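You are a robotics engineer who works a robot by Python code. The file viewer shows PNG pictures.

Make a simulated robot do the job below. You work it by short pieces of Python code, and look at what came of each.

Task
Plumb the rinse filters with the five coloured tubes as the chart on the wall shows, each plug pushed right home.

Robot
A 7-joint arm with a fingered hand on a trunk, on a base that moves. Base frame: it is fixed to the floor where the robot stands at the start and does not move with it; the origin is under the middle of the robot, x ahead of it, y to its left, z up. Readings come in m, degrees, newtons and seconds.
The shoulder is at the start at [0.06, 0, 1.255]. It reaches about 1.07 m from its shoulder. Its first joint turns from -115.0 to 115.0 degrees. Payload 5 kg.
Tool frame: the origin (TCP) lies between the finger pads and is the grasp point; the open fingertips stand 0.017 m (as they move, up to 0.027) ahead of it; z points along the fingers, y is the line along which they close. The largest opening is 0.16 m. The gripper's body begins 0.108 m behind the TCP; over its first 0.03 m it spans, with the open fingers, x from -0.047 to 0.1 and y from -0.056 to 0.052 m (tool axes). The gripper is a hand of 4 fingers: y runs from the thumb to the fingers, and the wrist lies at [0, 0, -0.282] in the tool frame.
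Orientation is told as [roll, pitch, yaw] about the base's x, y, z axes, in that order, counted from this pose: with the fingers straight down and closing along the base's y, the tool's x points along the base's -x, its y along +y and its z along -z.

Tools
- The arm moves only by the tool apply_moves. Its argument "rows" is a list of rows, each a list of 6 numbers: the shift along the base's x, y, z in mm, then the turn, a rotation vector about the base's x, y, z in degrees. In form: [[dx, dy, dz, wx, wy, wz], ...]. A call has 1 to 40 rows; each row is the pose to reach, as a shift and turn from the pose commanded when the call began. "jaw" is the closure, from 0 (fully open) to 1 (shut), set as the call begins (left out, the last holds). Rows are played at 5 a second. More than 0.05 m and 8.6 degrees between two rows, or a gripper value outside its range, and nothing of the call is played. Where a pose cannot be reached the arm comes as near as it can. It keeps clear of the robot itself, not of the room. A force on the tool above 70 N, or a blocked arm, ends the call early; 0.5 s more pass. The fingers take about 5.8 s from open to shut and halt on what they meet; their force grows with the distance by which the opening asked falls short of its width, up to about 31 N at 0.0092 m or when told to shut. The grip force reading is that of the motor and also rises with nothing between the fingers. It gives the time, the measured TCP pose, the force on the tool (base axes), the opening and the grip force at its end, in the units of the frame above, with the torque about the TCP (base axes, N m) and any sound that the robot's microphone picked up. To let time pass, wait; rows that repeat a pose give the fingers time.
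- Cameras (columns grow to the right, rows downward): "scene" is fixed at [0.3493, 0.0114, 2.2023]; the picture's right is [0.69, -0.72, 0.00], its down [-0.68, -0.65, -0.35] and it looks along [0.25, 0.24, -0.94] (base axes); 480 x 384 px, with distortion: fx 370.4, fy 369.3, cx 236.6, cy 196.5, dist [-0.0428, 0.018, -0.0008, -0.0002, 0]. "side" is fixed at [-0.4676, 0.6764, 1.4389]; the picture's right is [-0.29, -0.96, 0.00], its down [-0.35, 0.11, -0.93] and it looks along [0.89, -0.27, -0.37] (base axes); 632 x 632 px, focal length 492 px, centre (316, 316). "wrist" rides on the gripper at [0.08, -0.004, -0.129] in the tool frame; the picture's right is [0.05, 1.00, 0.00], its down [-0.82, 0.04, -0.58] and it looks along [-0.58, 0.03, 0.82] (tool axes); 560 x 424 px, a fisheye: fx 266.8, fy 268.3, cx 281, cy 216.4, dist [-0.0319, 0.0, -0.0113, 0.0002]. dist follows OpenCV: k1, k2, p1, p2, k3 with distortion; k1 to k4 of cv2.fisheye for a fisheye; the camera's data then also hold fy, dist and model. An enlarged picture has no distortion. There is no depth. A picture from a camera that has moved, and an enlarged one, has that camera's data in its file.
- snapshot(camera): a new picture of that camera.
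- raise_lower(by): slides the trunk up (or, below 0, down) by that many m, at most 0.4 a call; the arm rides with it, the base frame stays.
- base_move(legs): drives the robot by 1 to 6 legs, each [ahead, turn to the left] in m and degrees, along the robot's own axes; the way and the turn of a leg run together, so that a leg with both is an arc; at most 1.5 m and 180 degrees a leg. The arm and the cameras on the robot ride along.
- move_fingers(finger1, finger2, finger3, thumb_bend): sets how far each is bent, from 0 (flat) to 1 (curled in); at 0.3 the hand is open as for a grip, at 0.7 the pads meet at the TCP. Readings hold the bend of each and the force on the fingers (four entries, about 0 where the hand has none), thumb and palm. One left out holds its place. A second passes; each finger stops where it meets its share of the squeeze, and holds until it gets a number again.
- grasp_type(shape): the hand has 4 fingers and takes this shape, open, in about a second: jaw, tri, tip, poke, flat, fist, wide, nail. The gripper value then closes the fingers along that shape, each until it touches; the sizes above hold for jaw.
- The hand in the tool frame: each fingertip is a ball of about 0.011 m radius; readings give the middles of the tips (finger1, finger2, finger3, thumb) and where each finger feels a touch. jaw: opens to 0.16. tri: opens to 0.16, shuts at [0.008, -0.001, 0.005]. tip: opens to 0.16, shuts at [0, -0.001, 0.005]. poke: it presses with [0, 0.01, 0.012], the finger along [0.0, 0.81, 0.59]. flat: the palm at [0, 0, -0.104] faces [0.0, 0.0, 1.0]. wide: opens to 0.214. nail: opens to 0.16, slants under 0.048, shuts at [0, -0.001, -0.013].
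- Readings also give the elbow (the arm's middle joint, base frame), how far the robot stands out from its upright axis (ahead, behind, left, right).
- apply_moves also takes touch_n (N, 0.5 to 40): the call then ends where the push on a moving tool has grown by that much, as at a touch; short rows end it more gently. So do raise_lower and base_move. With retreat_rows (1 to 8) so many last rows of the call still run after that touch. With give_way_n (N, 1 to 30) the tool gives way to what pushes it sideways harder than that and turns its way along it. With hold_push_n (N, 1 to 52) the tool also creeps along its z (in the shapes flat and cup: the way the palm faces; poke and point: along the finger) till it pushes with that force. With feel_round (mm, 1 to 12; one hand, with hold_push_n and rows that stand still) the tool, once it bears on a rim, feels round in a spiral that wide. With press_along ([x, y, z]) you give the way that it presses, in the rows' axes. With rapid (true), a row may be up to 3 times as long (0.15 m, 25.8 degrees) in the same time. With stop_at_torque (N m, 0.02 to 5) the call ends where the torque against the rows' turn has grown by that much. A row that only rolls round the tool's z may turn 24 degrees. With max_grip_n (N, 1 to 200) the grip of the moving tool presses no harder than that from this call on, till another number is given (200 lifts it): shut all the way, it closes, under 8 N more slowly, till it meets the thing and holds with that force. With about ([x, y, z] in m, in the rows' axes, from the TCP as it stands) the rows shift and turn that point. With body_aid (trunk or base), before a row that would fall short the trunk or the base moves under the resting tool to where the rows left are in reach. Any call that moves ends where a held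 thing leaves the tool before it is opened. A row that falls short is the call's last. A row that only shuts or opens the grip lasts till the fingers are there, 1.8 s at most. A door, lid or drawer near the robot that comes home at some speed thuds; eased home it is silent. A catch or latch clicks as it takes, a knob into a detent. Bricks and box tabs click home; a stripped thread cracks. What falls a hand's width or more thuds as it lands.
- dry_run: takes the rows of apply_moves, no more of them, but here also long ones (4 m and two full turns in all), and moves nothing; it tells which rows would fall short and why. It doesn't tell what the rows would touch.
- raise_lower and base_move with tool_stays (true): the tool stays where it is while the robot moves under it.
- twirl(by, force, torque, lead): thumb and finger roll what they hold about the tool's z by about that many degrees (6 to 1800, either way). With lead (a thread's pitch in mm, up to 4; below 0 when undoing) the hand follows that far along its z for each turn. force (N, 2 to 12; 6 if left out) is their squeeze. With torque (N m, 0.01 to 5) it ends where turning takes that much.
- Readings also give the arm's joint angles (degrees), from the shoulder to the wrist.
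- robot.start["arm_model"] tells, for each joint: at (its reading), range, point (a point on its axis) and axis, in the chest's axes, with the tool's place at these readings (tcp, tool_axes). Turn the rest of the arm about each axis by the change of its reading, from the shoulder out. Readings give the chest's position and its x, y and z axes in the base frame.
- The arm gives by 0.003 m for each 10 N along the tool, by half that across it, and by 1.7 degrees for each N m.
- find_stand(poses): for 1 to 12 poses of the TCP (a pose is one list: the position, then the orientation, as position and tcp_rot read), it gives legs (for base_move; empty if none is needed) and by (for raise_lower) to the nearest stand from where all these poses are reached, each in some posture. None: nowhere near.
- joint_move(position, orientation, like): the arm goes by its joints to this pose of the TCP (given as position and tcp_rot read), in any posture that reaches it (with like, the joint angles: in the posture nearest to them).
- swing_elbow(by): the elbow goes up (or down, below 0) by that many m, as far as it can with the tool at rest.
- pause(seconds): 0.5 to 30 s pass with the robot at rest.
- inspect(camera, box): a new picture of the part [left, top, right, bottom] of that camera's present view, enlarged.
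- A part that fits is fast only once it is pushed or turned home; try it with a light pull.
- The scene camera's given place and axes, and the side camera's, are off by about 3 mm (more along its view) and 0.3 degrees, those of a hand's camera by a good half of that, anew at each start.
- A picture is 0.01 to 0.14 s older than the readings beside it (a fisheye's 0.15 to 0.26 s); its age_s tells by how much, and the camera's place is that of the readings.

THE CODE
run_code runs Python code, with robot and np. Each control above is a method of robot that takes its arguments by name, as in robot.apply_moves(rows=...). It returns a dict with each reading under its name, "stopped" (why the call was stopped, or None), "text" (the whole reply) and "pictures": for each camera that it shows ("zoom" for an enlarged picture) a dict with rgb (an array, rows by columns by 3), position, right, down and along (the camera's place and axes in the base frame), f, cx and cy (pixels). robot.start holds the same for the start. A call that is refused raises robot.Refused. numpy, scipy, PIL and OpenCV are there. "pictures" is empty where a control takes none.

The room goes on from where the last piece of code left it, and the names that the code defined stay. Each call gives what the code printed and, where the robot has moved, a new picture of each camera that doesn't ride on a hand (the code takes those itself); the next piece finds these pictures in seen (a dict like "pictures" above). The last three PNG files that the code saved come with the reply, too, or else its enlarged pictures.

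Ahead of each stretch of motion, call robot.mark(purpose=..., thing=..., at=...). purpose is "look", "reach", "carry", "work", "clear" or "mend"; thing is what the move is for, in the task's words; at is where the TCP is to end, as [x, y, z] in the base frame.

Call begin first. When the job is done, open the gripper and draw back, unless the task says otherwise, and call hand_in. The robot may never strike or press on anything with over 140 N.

Request:
begin()

```text
The code runs in /workdir/runs/start0.
clock: 0.0
position: [0.471, -0.2294, 1.2134]
tcp_rot: [0.1, 0.0, 0.1]
wrist_force: [0.1, -0.2, 0.2]
torque: [0.02, 0.01, 0.04]
width: 0.16
gripper_force: 0.1
shape: jaw
bend: [0.3, 0.3, 0.3, 0.3]
finger forces: [0.0, 0.1, 0.1, 0.1, 0.1, 0.1]
fingertips: [[0.0301, 0.0905, 0.0073], [0.0003, 0.0905, 0.0078], [-0.0299, 0.0894, 0.0067], [0.0001, -0.0923, 0.0042]]
joint angles: [16.1, 9.4, -14.5, 106.7, -18.7, 75.8, -142.9]
elbow: [0.1529, -0.038, 1.6295]
trunk travel left (down, up): [-0.864, 0.126]
robot x, y, heading: [0.0014, -0.003, 0.2]
stands out: [0.538, 0.302, 0.345, 0.345]
chest position: [-0.0003, 0.0001, 1.254]
chest axes: [[1.0, 0.0, 0.0], [0.0, 1.0, 0.0], [0.0, 0.0, 1.0]]
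at 0 s; pictures: scene, side
```

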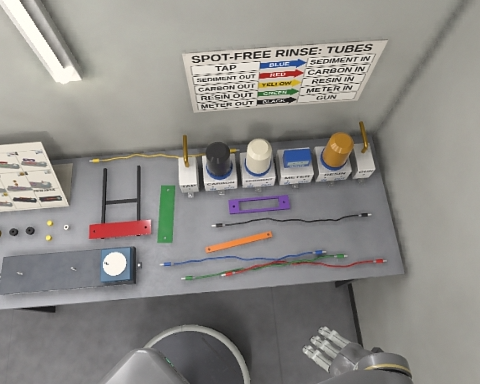

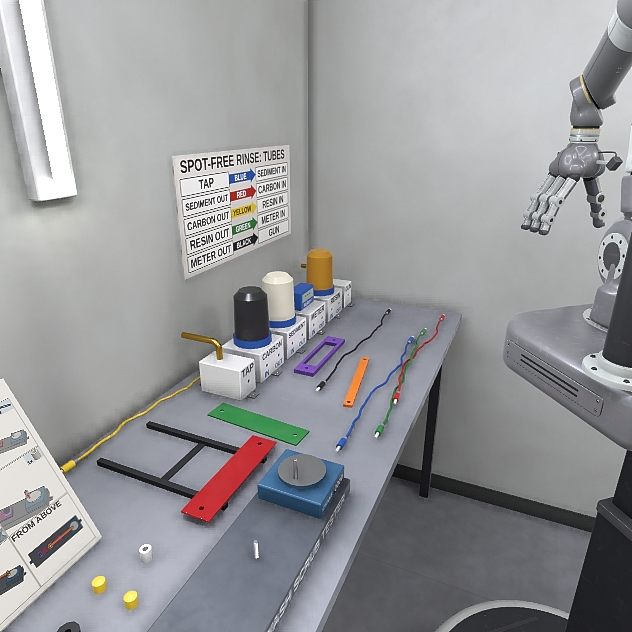

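```python
import numpy as np, cv2
from PIL import Image
print(robot.start.keys())
print(robot.start['arm_model'])
for k,v in robot.start['pictures'].items():
    print(k,{a:b for a,b in v.items() if a!='rgb'})
r=robot.inspect(camera='scene',box=[160,120,390,220])
print(r['text'])
z=r['pictures']['zoom'];print({a:b for a,b in z.items() if a!='rgb'}, z['rgb'].shape)
r=robot.inspect(camera='scene',box=[150,190,410,300])
r=robot.inspect(camera='side',box=[170,230,470,470])
```

```text
dict_keys(['stopped', 'text', 'clock', 'position', 'tcp_rot', 'wrist_force', 'torque', 'width', 'gripper_force', 'shape', 'bend', 'finger forces', 'fingertips', 'joint angles', 'elbow', 'trunk travel left (down, up)', 'robot x, y, heading', 'stands out', 'chest position', 'chest axes', 'pictures', 'arm_model'])
{'at': [16.12, 9.39, -14.53, 106.66, -18.67, 75.79, -142.86], 'range': [[-112.0, 112.0], [-18.0, 155.0], [-147.0, 147.0], [2.0, 147.0], [-164.0, 164.0], [-164.0, 164.0], [-172.0, 172.0]], 'point': [[0.06, 0.0, -0.0999], [0.06, 0.0, 0.0001], [0.0781, -0.0053, 0.1146], [0.1541, -0.0376, 0.3755], [0.2662, -0.1044, 0.3565], [0.4713, -0.2305, 0.2404], [0.4713, -0.2305, 0.1704]], 'axis': [[0.0, 0.0, -1.0], [0.2776, 0.9607, 0.0], [0.1568, -0.0453, 0.9866], [0.5065, 0.8612, -0.0409], [0.7673, -0.4719, -0.4342], [0.6904, 0.5228, -0.5001], [0.0001, -0.0001, -1.0]], 'slides': [False, False, False, False, False, False, False], 'tcp': [0.4713, -0.2306, -0.0413], 'tool_axes': [[-1.0, 0.0, -0.0001], [0.0, 1.0, -0.0001], [0.0001, -0.0001, -1.0]]}
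scene {'position': array([0.3493, 0.0114, 2.2023]), 'right': array([ 0.6928, -0.7212,  0.    ]), 'down': array([-0.6763, -0.6497, -0.3471]), 'along': array([ 0.2503,  0.2405, -0.9378]), 'f': 370.4, 'cx': 236.6, 'cy': 196.5, 'fy': 369.3, 'dist': array([-0.0428,  0.018 , -0.0008, -0.0002,  0.    ]), 'model': 'radial', 'age_s': 0.043}
wrist {'position': array([ 0.3911, -0.2345,  1.3403]), 'right': array([-5.240e-02,  9.987e-01, -8.000e-04]), 'down': array([0.8144, 0.0432, 0.5787]), 'along': array([ 0.5779,  0.0298, -0.8156]), 'f': 266.8, 'cx': 281.0, 'cy': 216.4, 'fy': 268.3, 'dist': array([-0.0319,  0.    , -0.0113,  0.0002]), 'model': 'fisheye', 'age_s': 0.176}
side {'position': array([-0.4676,  0.6764,  1.4389]), 'right': array([-0.2911, -0.9567,  0.    ]), 'down': array([-0.3548,  0.1079, -0.9287]), 'along': array([ 0.8885, -0.2703, -0.3709]), 'f': 492.3, 'cx': 316.0, 'cy': 316.0, 'age_s': 0.04}
2.07 times; it has an f, cx and cy of its own
{'position': array([0.3493, 0.0114, 2.2023]), 'right': array([ 0.6928, -0.7212,  0.    ]), 'down': array([-0.6763, -0.6497, -0.3471]), 'along': array([ 0.2503,  0.2405, -0.9378]), 'f': 768.0, 'cx': 159.2, 'cy': 247.3, 'age_s': 0.043} (384, 480, 3)
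at 0 s; pictures: 002_zoom.png, 003_zoom.png, 004_zoom.png
```

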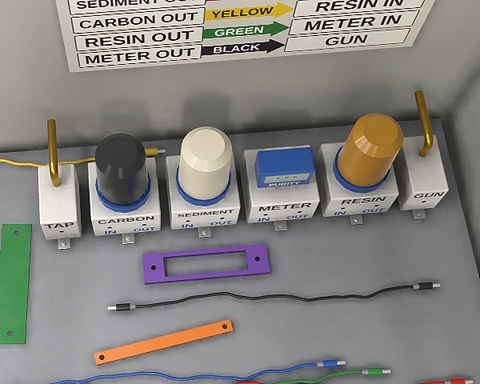

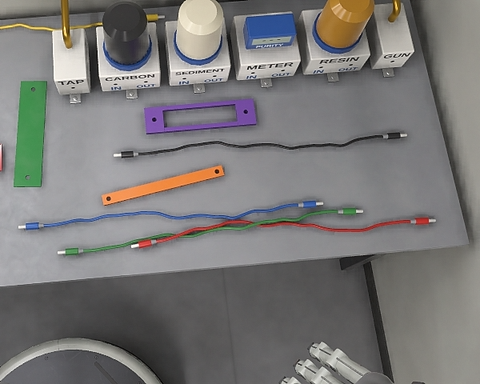

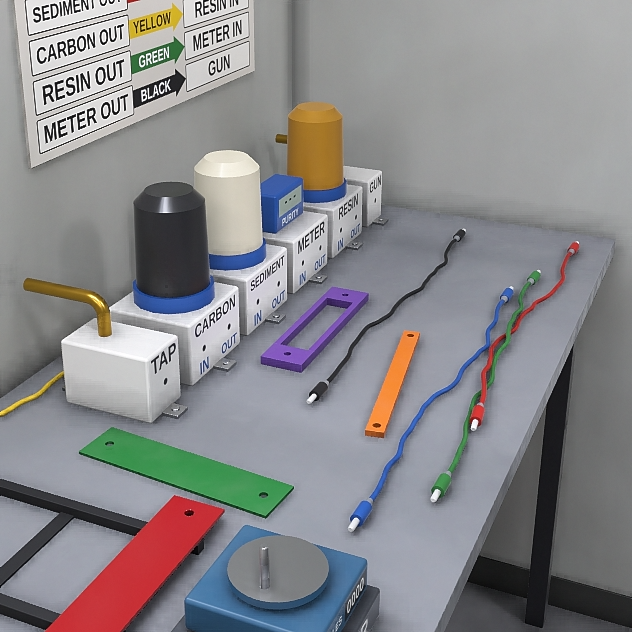

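```python
Z={}
def zoom(cam,box,name=None):
    r=robot.inspect(camera=cam,box=[int(b) for b in box])
    z=r['pictures']['zoom']
    if name: Z[name]=z
    return z
def save(z,name,s=1):
    im=Image.fromarray(z['rgb'] if isinstance(z,dict) else z)
    if s!=1: im=im.resize((int(im.width*s),int(im.height*s)),Image.BICUBIC)
    im.save(name+'.png')
save(zoom('scene',[175,30,395,125],'chart'),'a',2)
save(zoom('scene',[170,140,250,204],'s1'),'b',2)
save(zoom('side',[215,305,320,410],'d1'),'c',1.5)
```

```text
at 0 s; pictures: a.png, b.png, c.png
```

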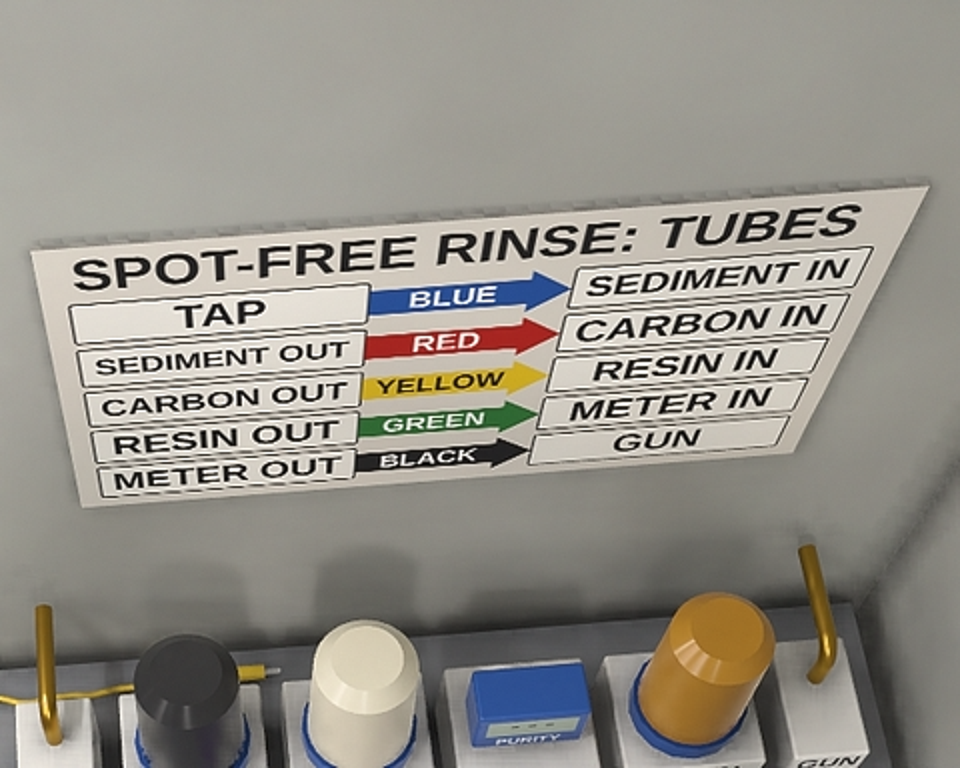

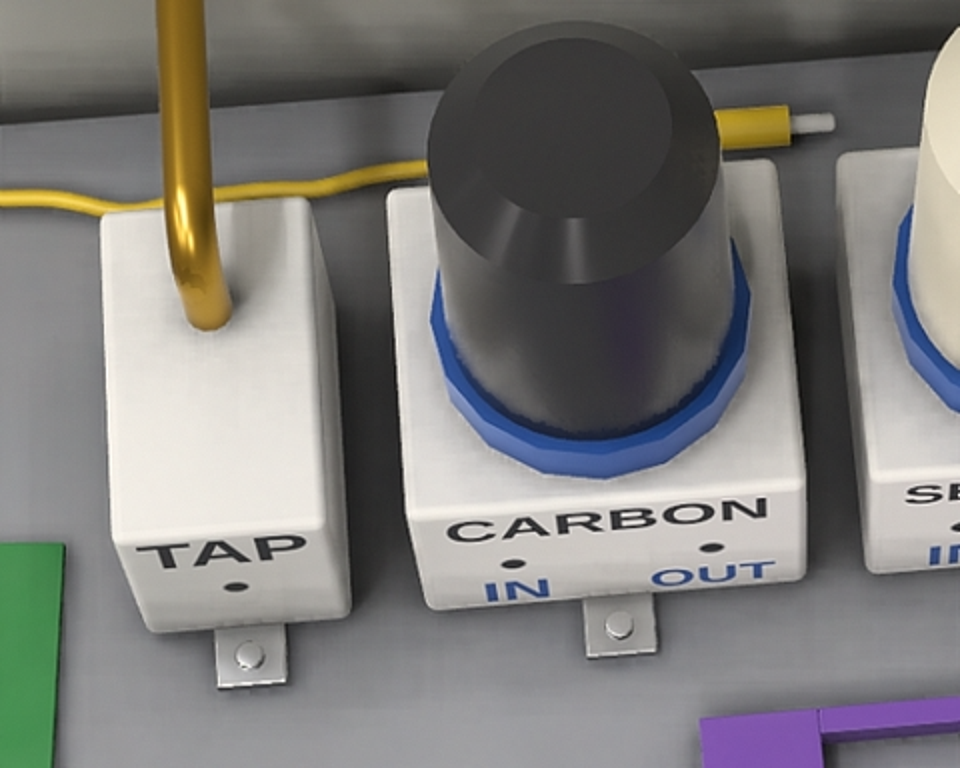

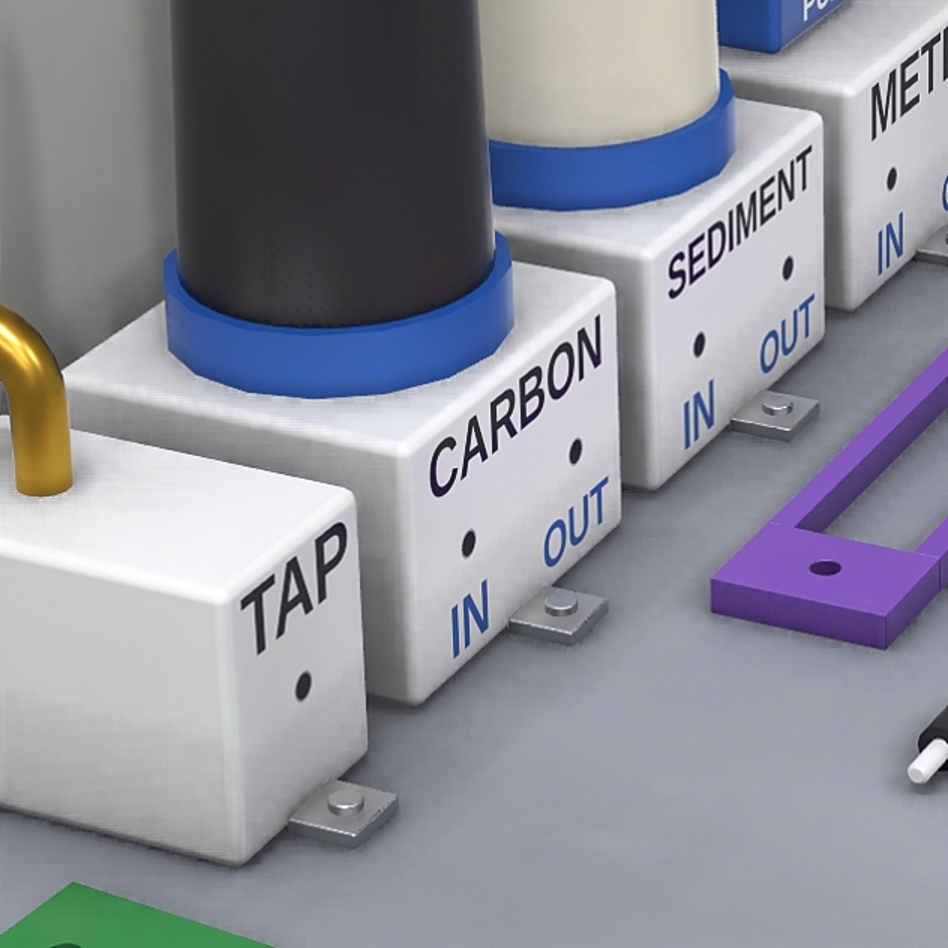

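```python
save(zoom('scene',[238,136,318,200],'s2'),'a',2)
save(zoom('scene',[305,128,385,192],'s3'),'b',2)
save(zoom('side',[275,262,380,367],'d2'),'c',1.5)
```

```text
at 0 s; pictures: a.png, b.png, c.png
```

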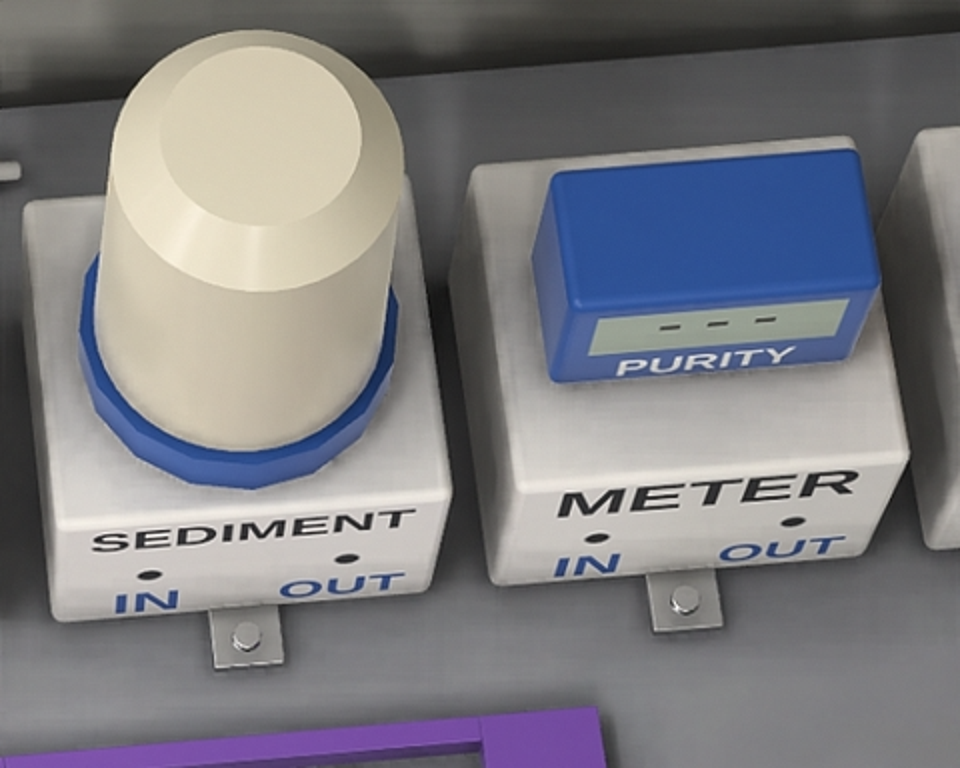

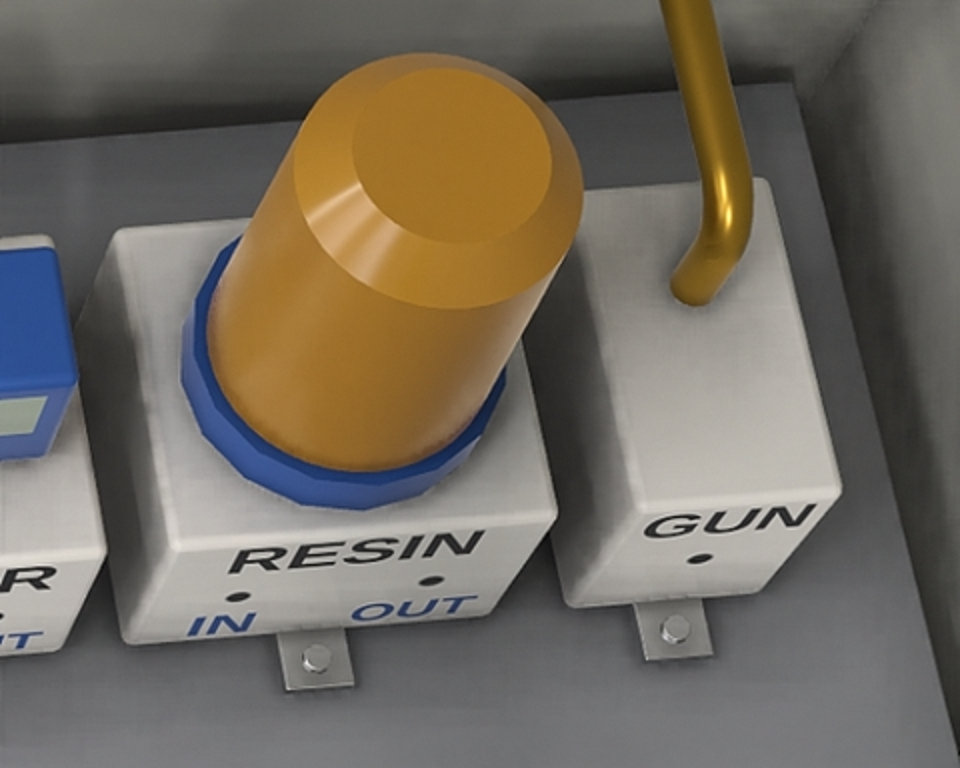

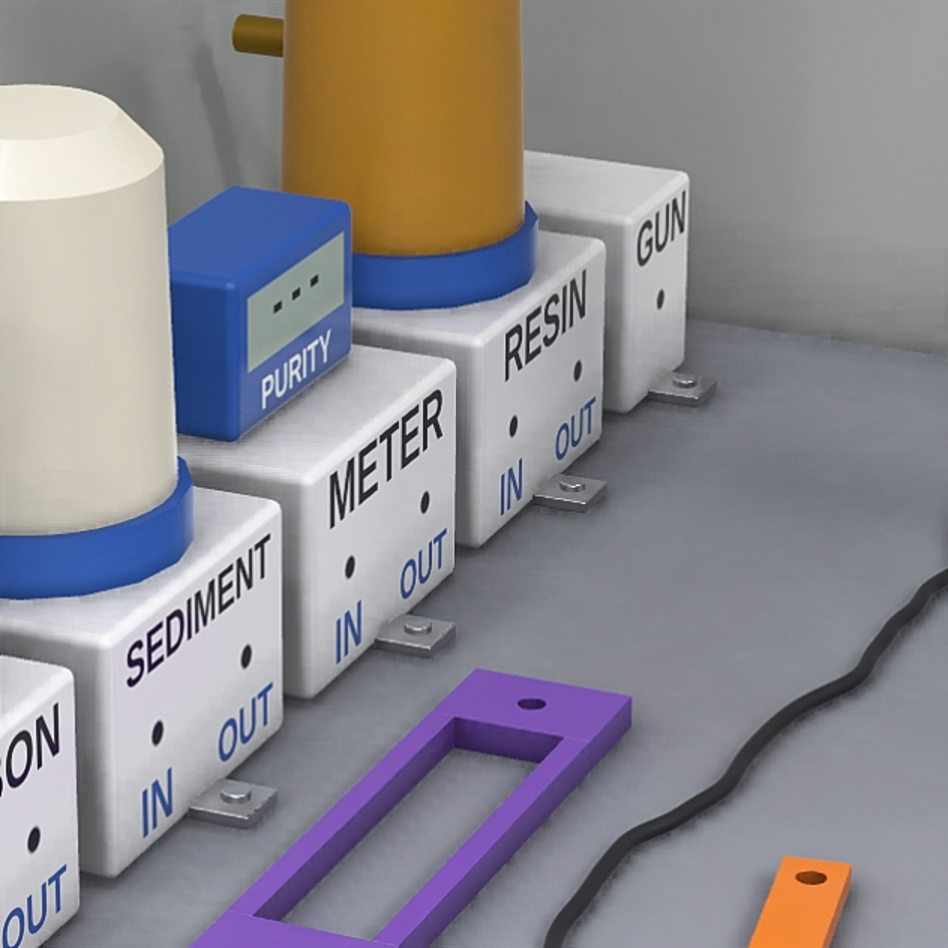

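```python
np.set_printoptions(precision=4,suppress=True,linewidth=150)
def ray(c,u,v):
    fy=c.get('fy',c['f'])
    if c.get('model')=='fisheye':
        K=np.array([[c['f'],0,c['cx']],[0,fy,c['cy']],[0,0,1.]])
        x,y=cv2.fisheye.undistortPoints(np.array([[[u,v]]],float),K,np.array(c['dist'],float))[0,0]
    elif c.get('model')=='radial':
        K=np.array([[c['f'],0,c['cx']],[0,fy,c['cy']],[0,0,1.]])
        x,y=cv2.undistortPoints(np.array([[[u,v]]],float),K,np.array(c['dist'],float))[0,0]
    else:
        x,y=(u-c['cx'])/c['f'],(v-c['cy'])/fy
    d=x*c['right']+y*c['down']+c['along']
    return np.array(c['position'],float),d/np.linalg.norm(d)
def proj(c,P):
    P=np.atleast_2d(P)-c['position']
    q=np.stack([P@c['right'],P@c['down'],P@c['along']],1)
    fy=c.get('fy',c['f'])
    K=np.array([[c['f'],0,c['cx']],[0,fy,c['cy']],[0,0,1.]])
    if c.get('model')=='fisheye':
        return cv2.fisheye.projectPoints(q[None],np.zeros(3),np.zeros(3),K,np.array(c['dist'],float))[0][0]
    if c.get('model')=='radial':
        return cv2.projectPoints(q,np.zeros(3),np.zeros(3),K,np.array(c['dist'],float))[0][:,0]
    return np.stack([q[:,0]/q[:,2]*c['f']+c['cx'],q[:,1]/q[:,2]*fy+c['cy']],1)
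def tri(rays):
    A=np.zeros((3,3));b=np.zeros(3)
    for o,d in rays:
        M=np.eye(3)-np.outer(d,d);A+=M;b+=M@o
    p=np.linalg.solve(A,b)
    return p,[np.linalg.norm(np.cross(p-o,d)) for o,d in rays]
def onz(c,u,v,z):
    o,d=ray(c,u,v);return o+d*(z-o[2])/d[2]
def blob(c,u,v,w=9):
    g=c['rgb'].astype(float).mean(2)
    u0,v0=int(round(u)),int(round(v))
    p=g[v0-w:v0+w+1,u0-w:u0+w+1]
    hi=np.percentile(p,80);lo=p[w-1:w+2,w-1:w+2].min()
    m=(p<(hi+lo)/2).astype(np.uint8)
    n,l=cv2.connectedComponents(m)
    mm=cv2.dilate((l==l[w,w]).astype(np.uint8),np.ones((3,3)))
    wt=np.clip((hi-p)/(hi-lo),0,1)*mm
    yy,xx=np.mgrid[-w:w+1,-w:w+1]
    return u0+(wt*xx).sum()/wt.sum(),v0+(wt*yy).sum()/wt.sum(),wt.sum()
obs={'TAP':(('s1',236,587),('d1',303,686)),'CI':(('s1',512,564),('d1',468,543)),'CO':(('s1',711,548),('d1',575,451)),
'SI':(('s2',149,575),('d1',699,345)),'SO':(('s2',347,559),('d1',788,268)),'MI':(('s2',596,538),('d2',350,567)),'MO':(('s2',792,522),('d2',425,502)),
'RI':(('s3',238,597),('d2',513,426)),'RO':(('s3',431,581),('d2',577,371)),'GUN':(('s3',700,559),('d2',660,299))}
P0={};OB={}
for k,(a,b) in obs.items():
    ua=blob(Z[a[0]],a[1]/2,a[2]/2);ub=blob(Z[b[0]],b[1]/1.5,b[2]/1.5,13)
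    OB[k]=[ray(Z[a[0]],*ua[:2]),ray(Z[b[0]],*ub[:2])]
    p,e=tri(OB[k])
    P0[k]=p;print(k,p,np.array(e),np.array(ua),np.array(ub))
A=np.array(list(P0.values()))
print(np.linalg.norm(np.diff(A,axis=0),axis=1))
d=A[-1]-A[0];print(np.degrees(np.arctan2(d[1],d[0])))
save(zoom('scene',[155,240,235,304],'s4'),'a',2)
save(zoom('scene',[310,205,390,269],'s5'),'b',2)
save(zoom('side',[305,355,410,460],'d3'),'c',1.5)
```

```text
TAP [0.609  0.5217 0.835 ] [0.0024 0.0024] [117.598  293.0907  41.394 ] [201.8263 457.0745 145.0282]
CI [0.6787 0.461  0.8351] [0.0025 0.0025] [256.2435 281.6185  38.1992] [311.9921 362.0485 118.0202]
CO [0.7287 0.4175 0.8352] [0.0025 0.0025] [355.4088 273.4481  41.6568] [383.2898 300.5922 103.2032]
SI [0.7923 0.3622 0.8352] [0.0026 0.0026] [ 74.3691 287.2049  41.2469] [465.7329 229.4592  84.7162]
SO [0.8425 0.3187 0.8352] [0.0027 0.0027] [172.9761 278.9807  39.6653] [524.833  178.4287  75.7743]
MI [0.9062 0.2633 0.8352] [0.0028 0.0028] [298.0758 268.7138  39.3725] [232.9053 377.645   65.9604]
MO [0.9563 0.2198 0.8351] [0.0029 0.0029] [396.0768 260.5613  39.4979] [282.9071 334.548   60.4708]
RI [1.02   0.1644 0.8352] [0.003 0.003] [118.6244 298.0956  38.6651] [341.8339 283.7622  53.5333]
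RO [1.0702 0.1209 0.8352] [0.0031 0.0031] [215.2393 290.087   39.5501] [384.6465 246.8188  49.9865]
GUN [1.14   0.0603 0.8351] [0.0032 0.0032] [349.4748 279.0046  37.671 ] [439.8533 199.1832  42.914 ]
[0.0924 0.0663 0.0843 0.0663 0.0844 0.0664 0.0844 0.0664 0.0925]
-40.9833057459851
at 0 s; pictures: a.png, b.png, c.png
```

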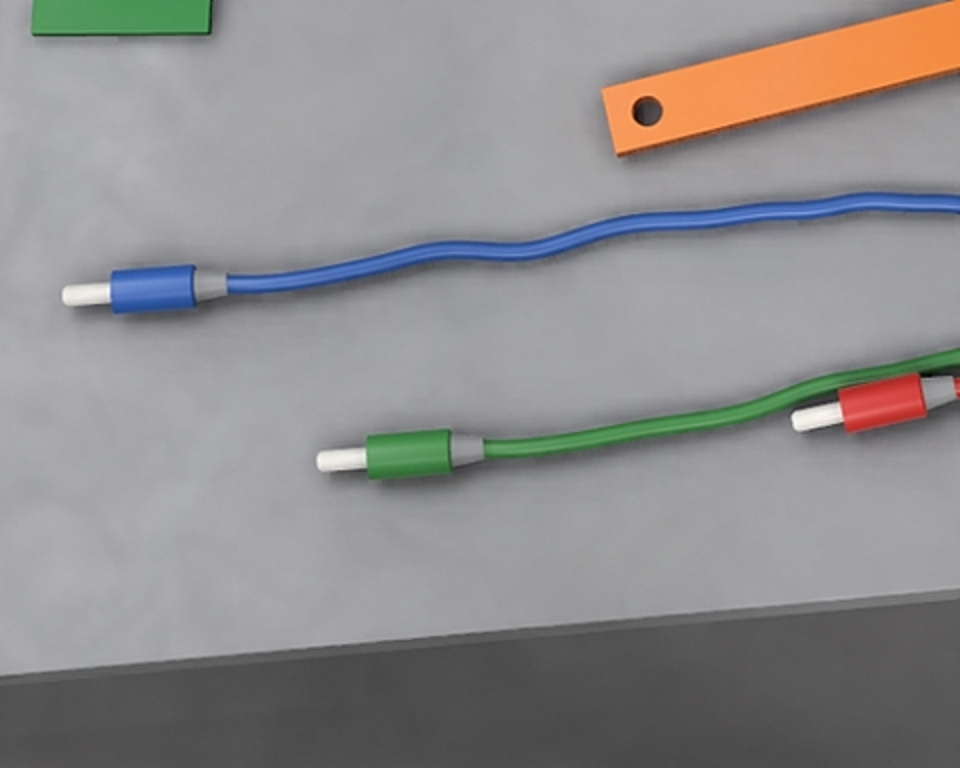

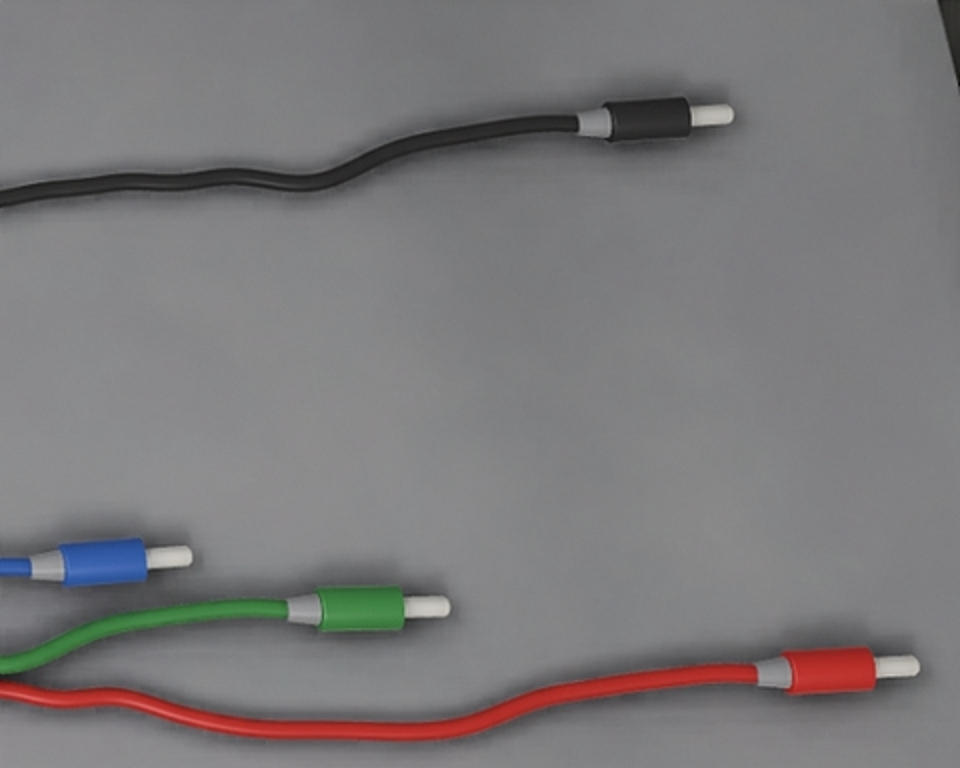

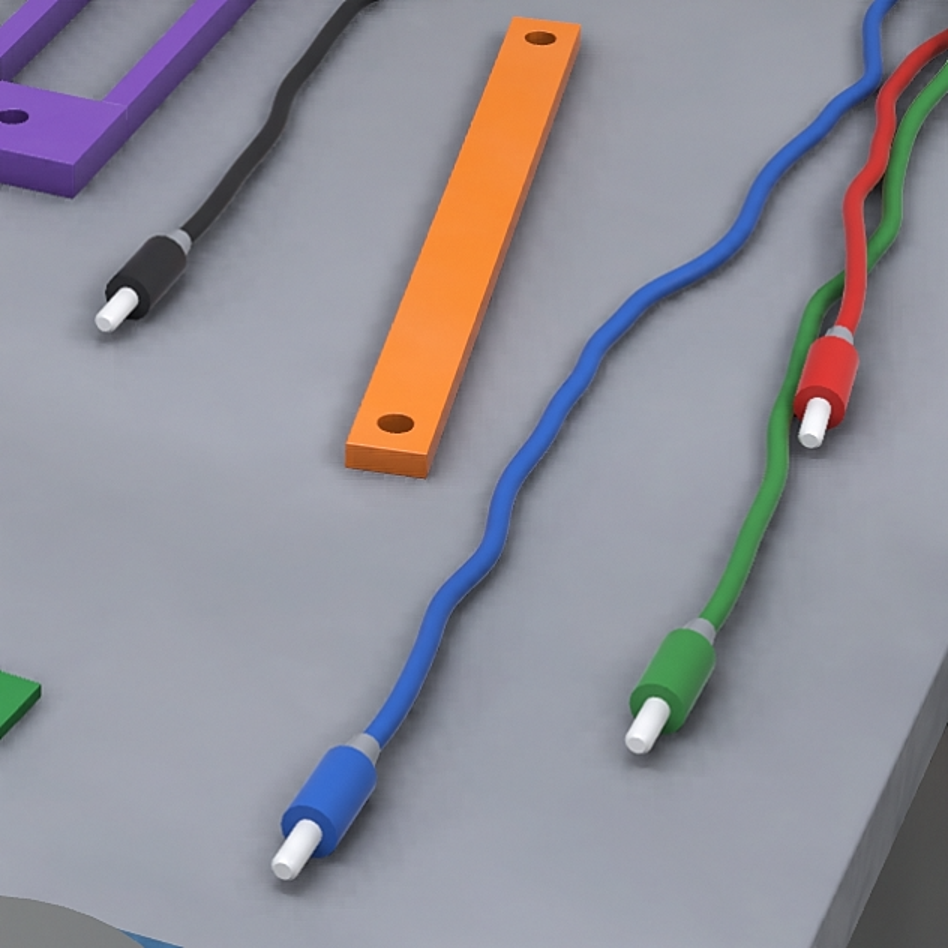

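```python
save(zoom('scene',[230,235,310,299],'s6'),'a',2)
save(zoom('scene',[80,130,160,194],'s7'),'b',2)
save(zoom('side',[365,295,470,400],'d4'),'c',1.5)
```

```text
at 0 s; pictures: a.png, b.png, c.png
```

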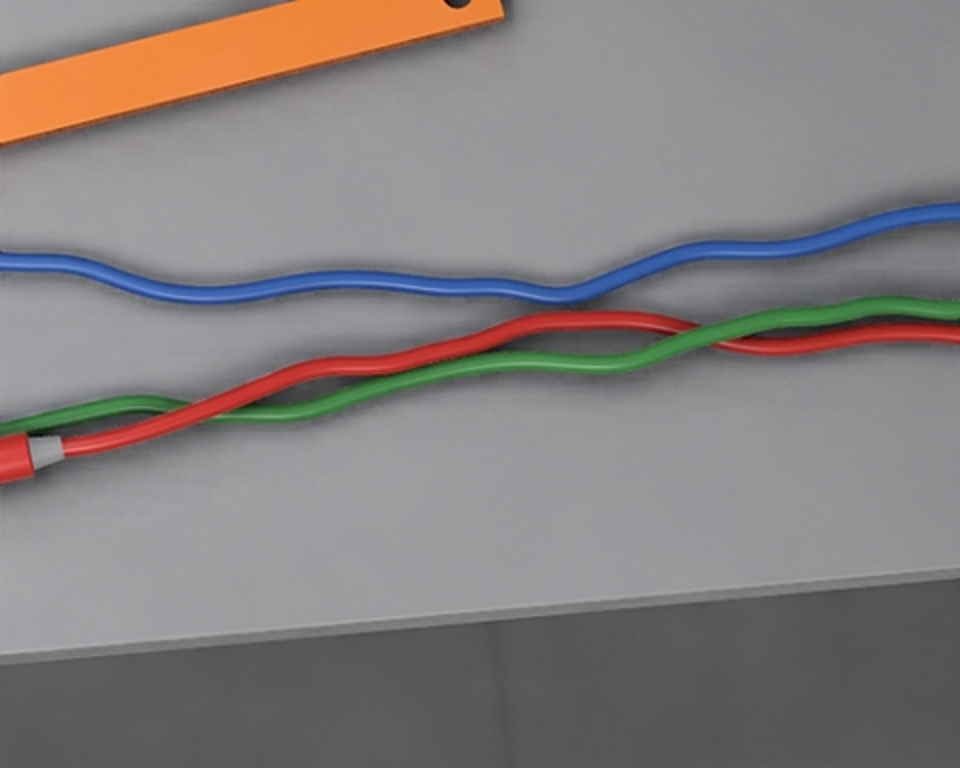

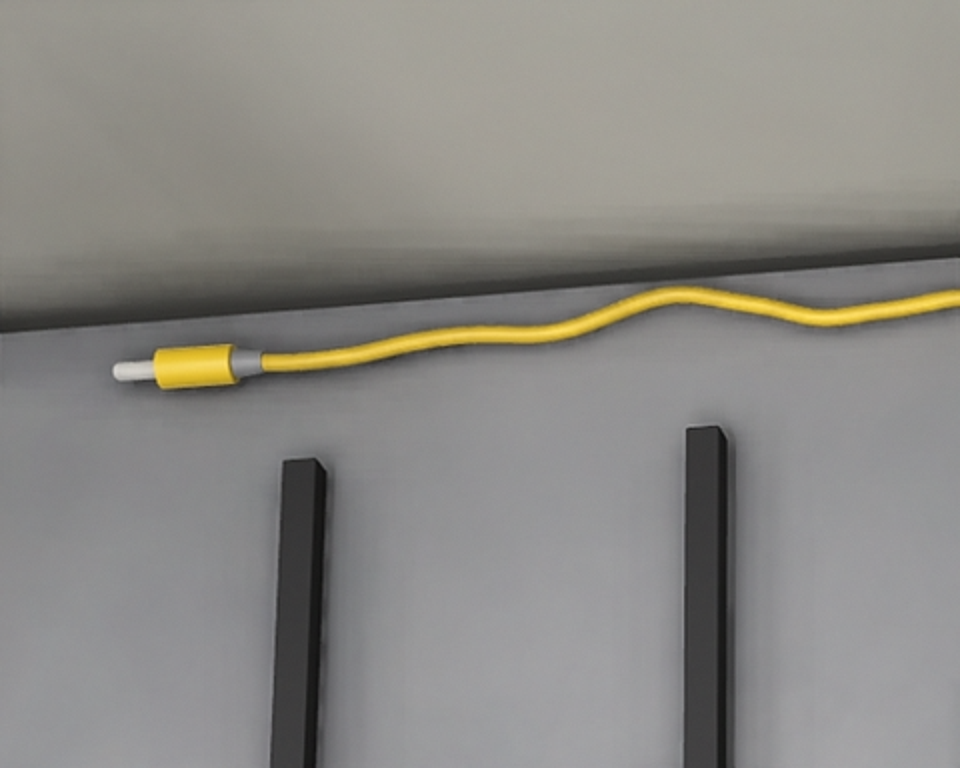

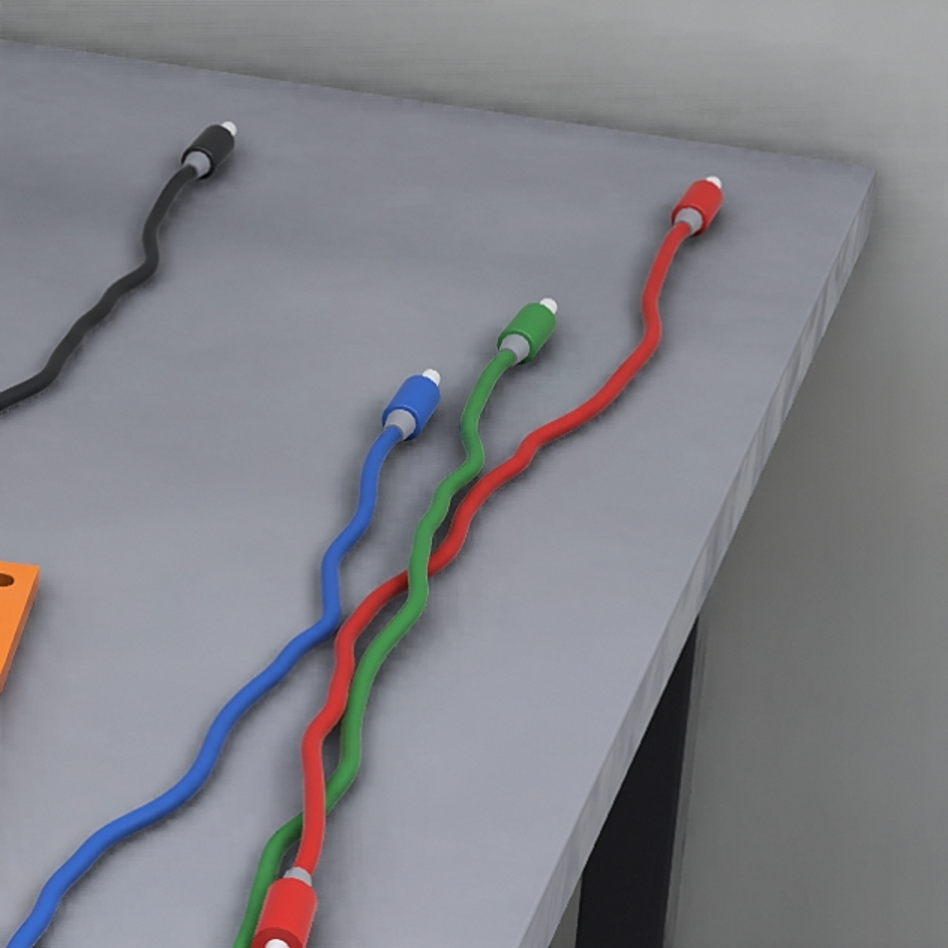

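```python
save(zoom('scene',[200,190,300,270],'s8'),'a',2)
save(zoom('side',[20,400,125,505],'d5'),'b',1.5)
save(robot.start['pictures']['wrist'],'c',2)
```

```text
at 0 s; pictures: a.png, b.png, c.png
```

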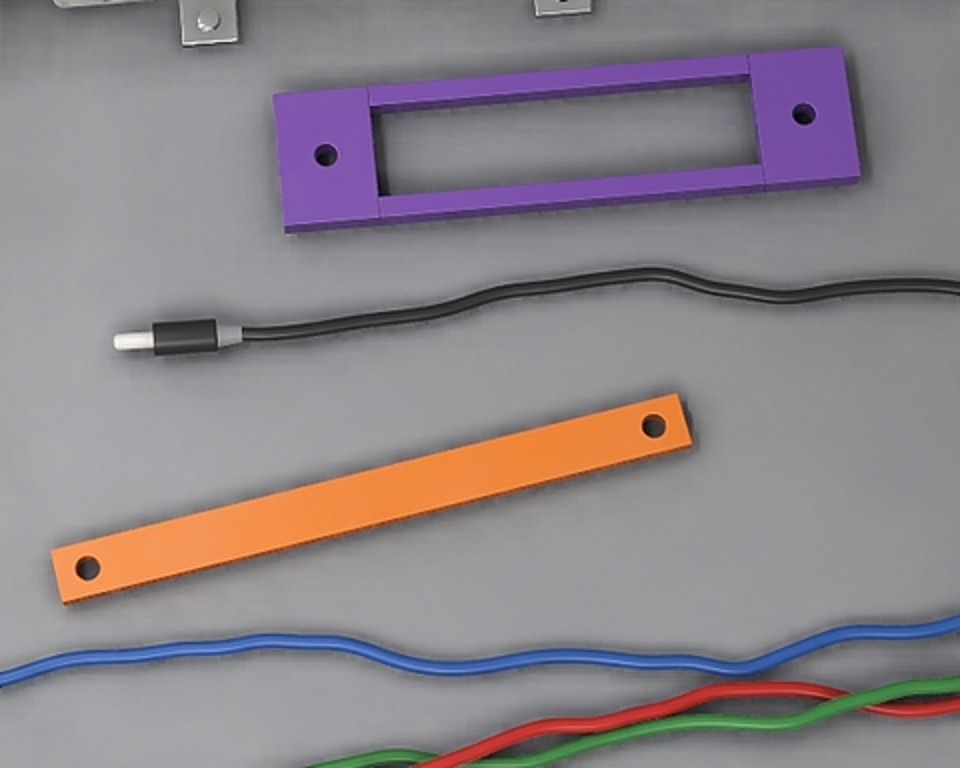

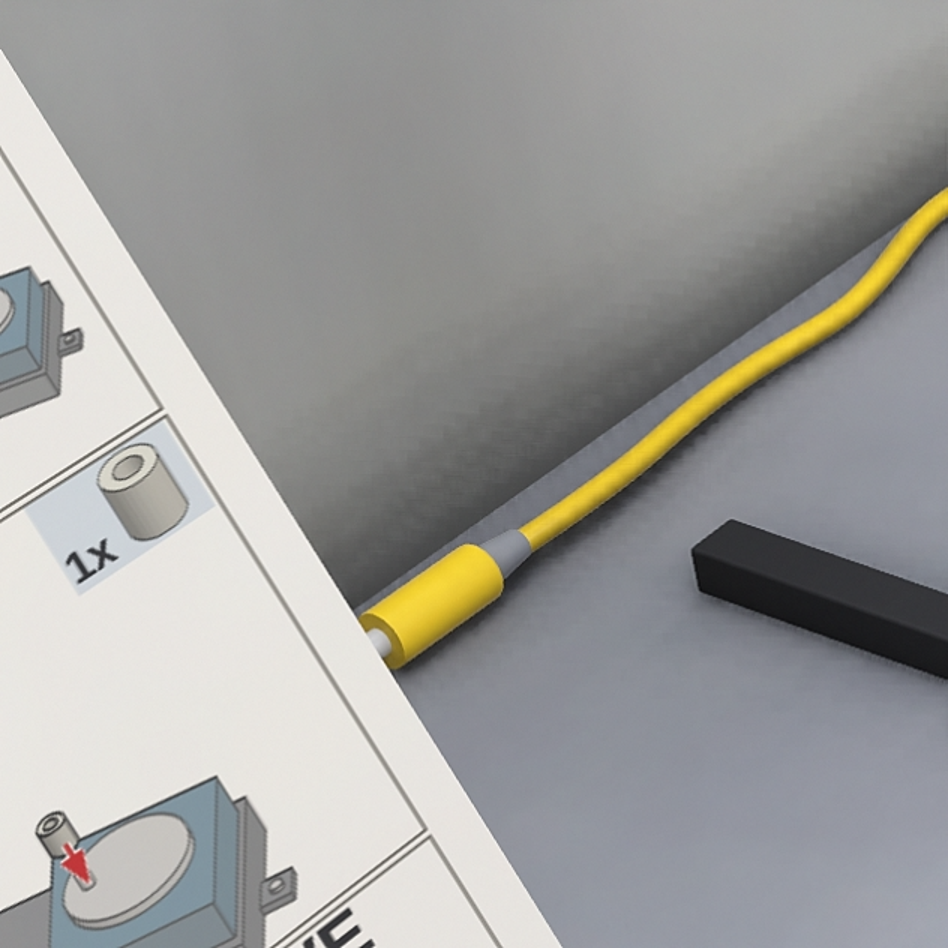

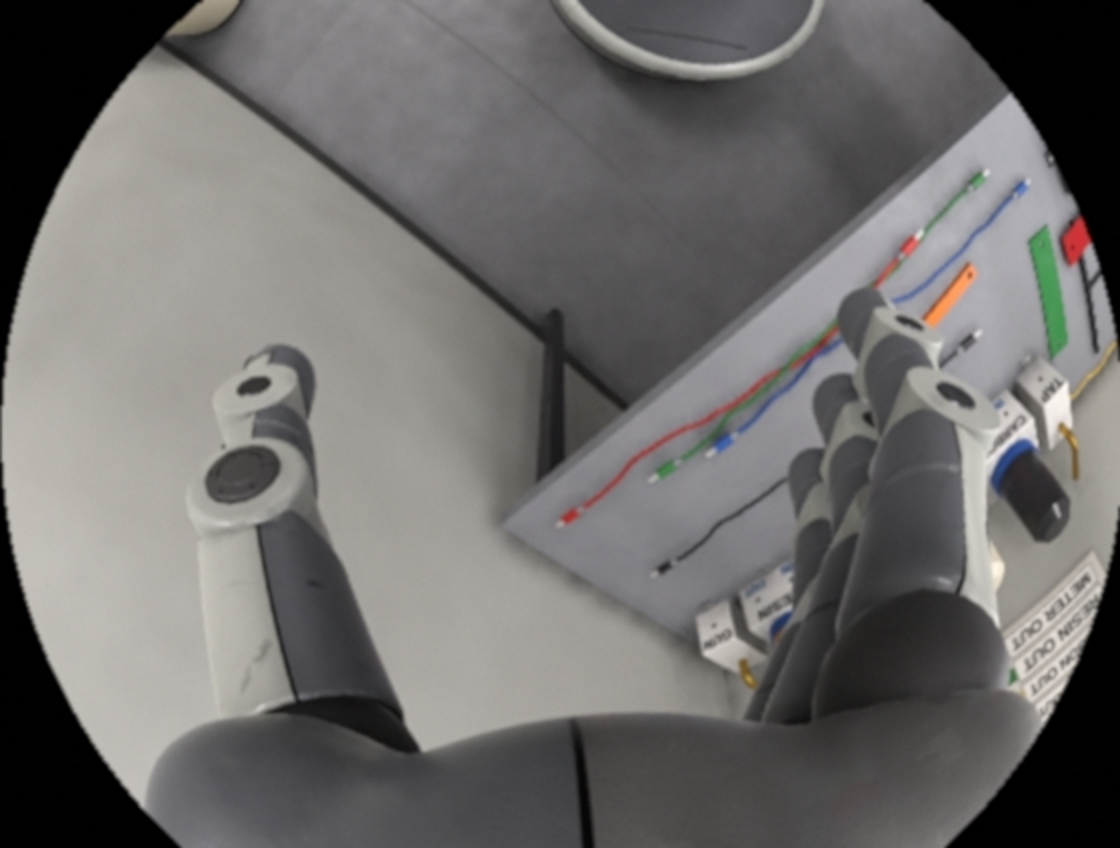

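```python
ang=np.radians(-41.0)
U=np.array([np.cos(ang),np.sin(ang),0]);N=np.array([-np.sin(ang),np.cos(ang),0]);ZZ=np.array([0,0,1.])
O=np.array([P0['TAP'][0],P0['TAP'][1],0])
def T(p): p=np.array(p)-O; return np.array([p@U,p@N,p@ZZ]).T
def B(u,n,z): return O+u*U+n*N+z*ZZ
def tr(a,b):
    p,e=tri([ray(Z[a[0]],a[1]/2,a[2]/2),ray(Z[b[0]],b[1]/1.5,b[2]/1.5)]);return T(p),np.array(e)
print('blue tip',tr(('s4',63,296),('d3',285,870)))
print('green tip',tr(('s4',317,461),('d3',637,746)))
print('red tip',tr(('s4',792,421),('d3',810,439)))
print('blue boot',tr(('s5',31,567),('d4',397,429)))
print('red boot',tr(('s5',757,674),('d4',686,225)))
print('black boot',tr(('s5',579,123),('d4',193,168)))
print('yellow boot',tr(('s7',262,362),('d5',527,540)))
print('tap bottom',tr(('s1',146,632),('d1',240,866)))
print('tap top',tr(('s1',113,541),('d1',225,598)))
print('tap top r',tr(('s1',325,527),('d1',354,487)))
print('purple top',tr(('s8',284,226),('d1',886,614)),tr(('s8',285,234),('d1',886,649)))
print('orange top',tr(('s8',62,599),('d3',428,455)),tr(('s8',63,604),('d3',427,478)))
print('robot',T([0,0,0]),T(robot.start['position']))
save(zoom('wrist',[330,260,430,336],'w1'),'a',1.7)
save(zoom('wrist',[460,150,560,226],'w2'),'b',1.7)
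save(zoom('side',[480,90,632,242]),'c',1.5)
```

```text
blue tip (array([-0.1292, -0.2867,  0.802 ]), array([0.0014, 0.0014]))
green tip (array([-0.0506, -0.3457,  0.8017]), array([0.0014, 0.0014]))
red tip (array([ 0.0992, -0.3465,  0.8018]), array([0.0017, 0.0017]))
blue boot (array([ 0.4534, -0.2926,  0.8039]), array([0.0021, 0.0021]))
red boot (array([ 0.6793, -0.3471,  0.8034]), array([0.0026, 0.0026]))
black boot (array([ 0.6602, -0.1601,  0.8032]), array([0.0025, 0.0025]))
yellow boot (array([-0.3668,  0.1764,  0.8022]), array([0.0021, 0.0021]))
tap bottom (array([-0.0348,  0.0011,  0.797 ]), array([0.0021, 0.0021]))
tap top (array([-0.0341,  0.0011,  0.8787]), array([0.0019, 0.0019]))
tap top r (array([0.0341, 0.0007, 0.8798]), array([0.0032, 0.0032]))
purple top (array([ 0.1502, -0.1081,  0.807 ]), array([0.0025, 0.0025])) (array([ 0.1504, -0.1079,  0.7951]), array([0.0025, 0.0025]))
orange top (array([ 0.0493, -0.2558,  0.8023]), array([0.0012, 0.0012])) (array([ 0.049 , -0.2561,  0.7953]), array([0.0014, 0.0014]))
robot [-0.1174 -0.7932  0.    ] [ 0.3886 -0.6574  1.2134]
at 0 s; pictures: a.png, b.png, c.png
```

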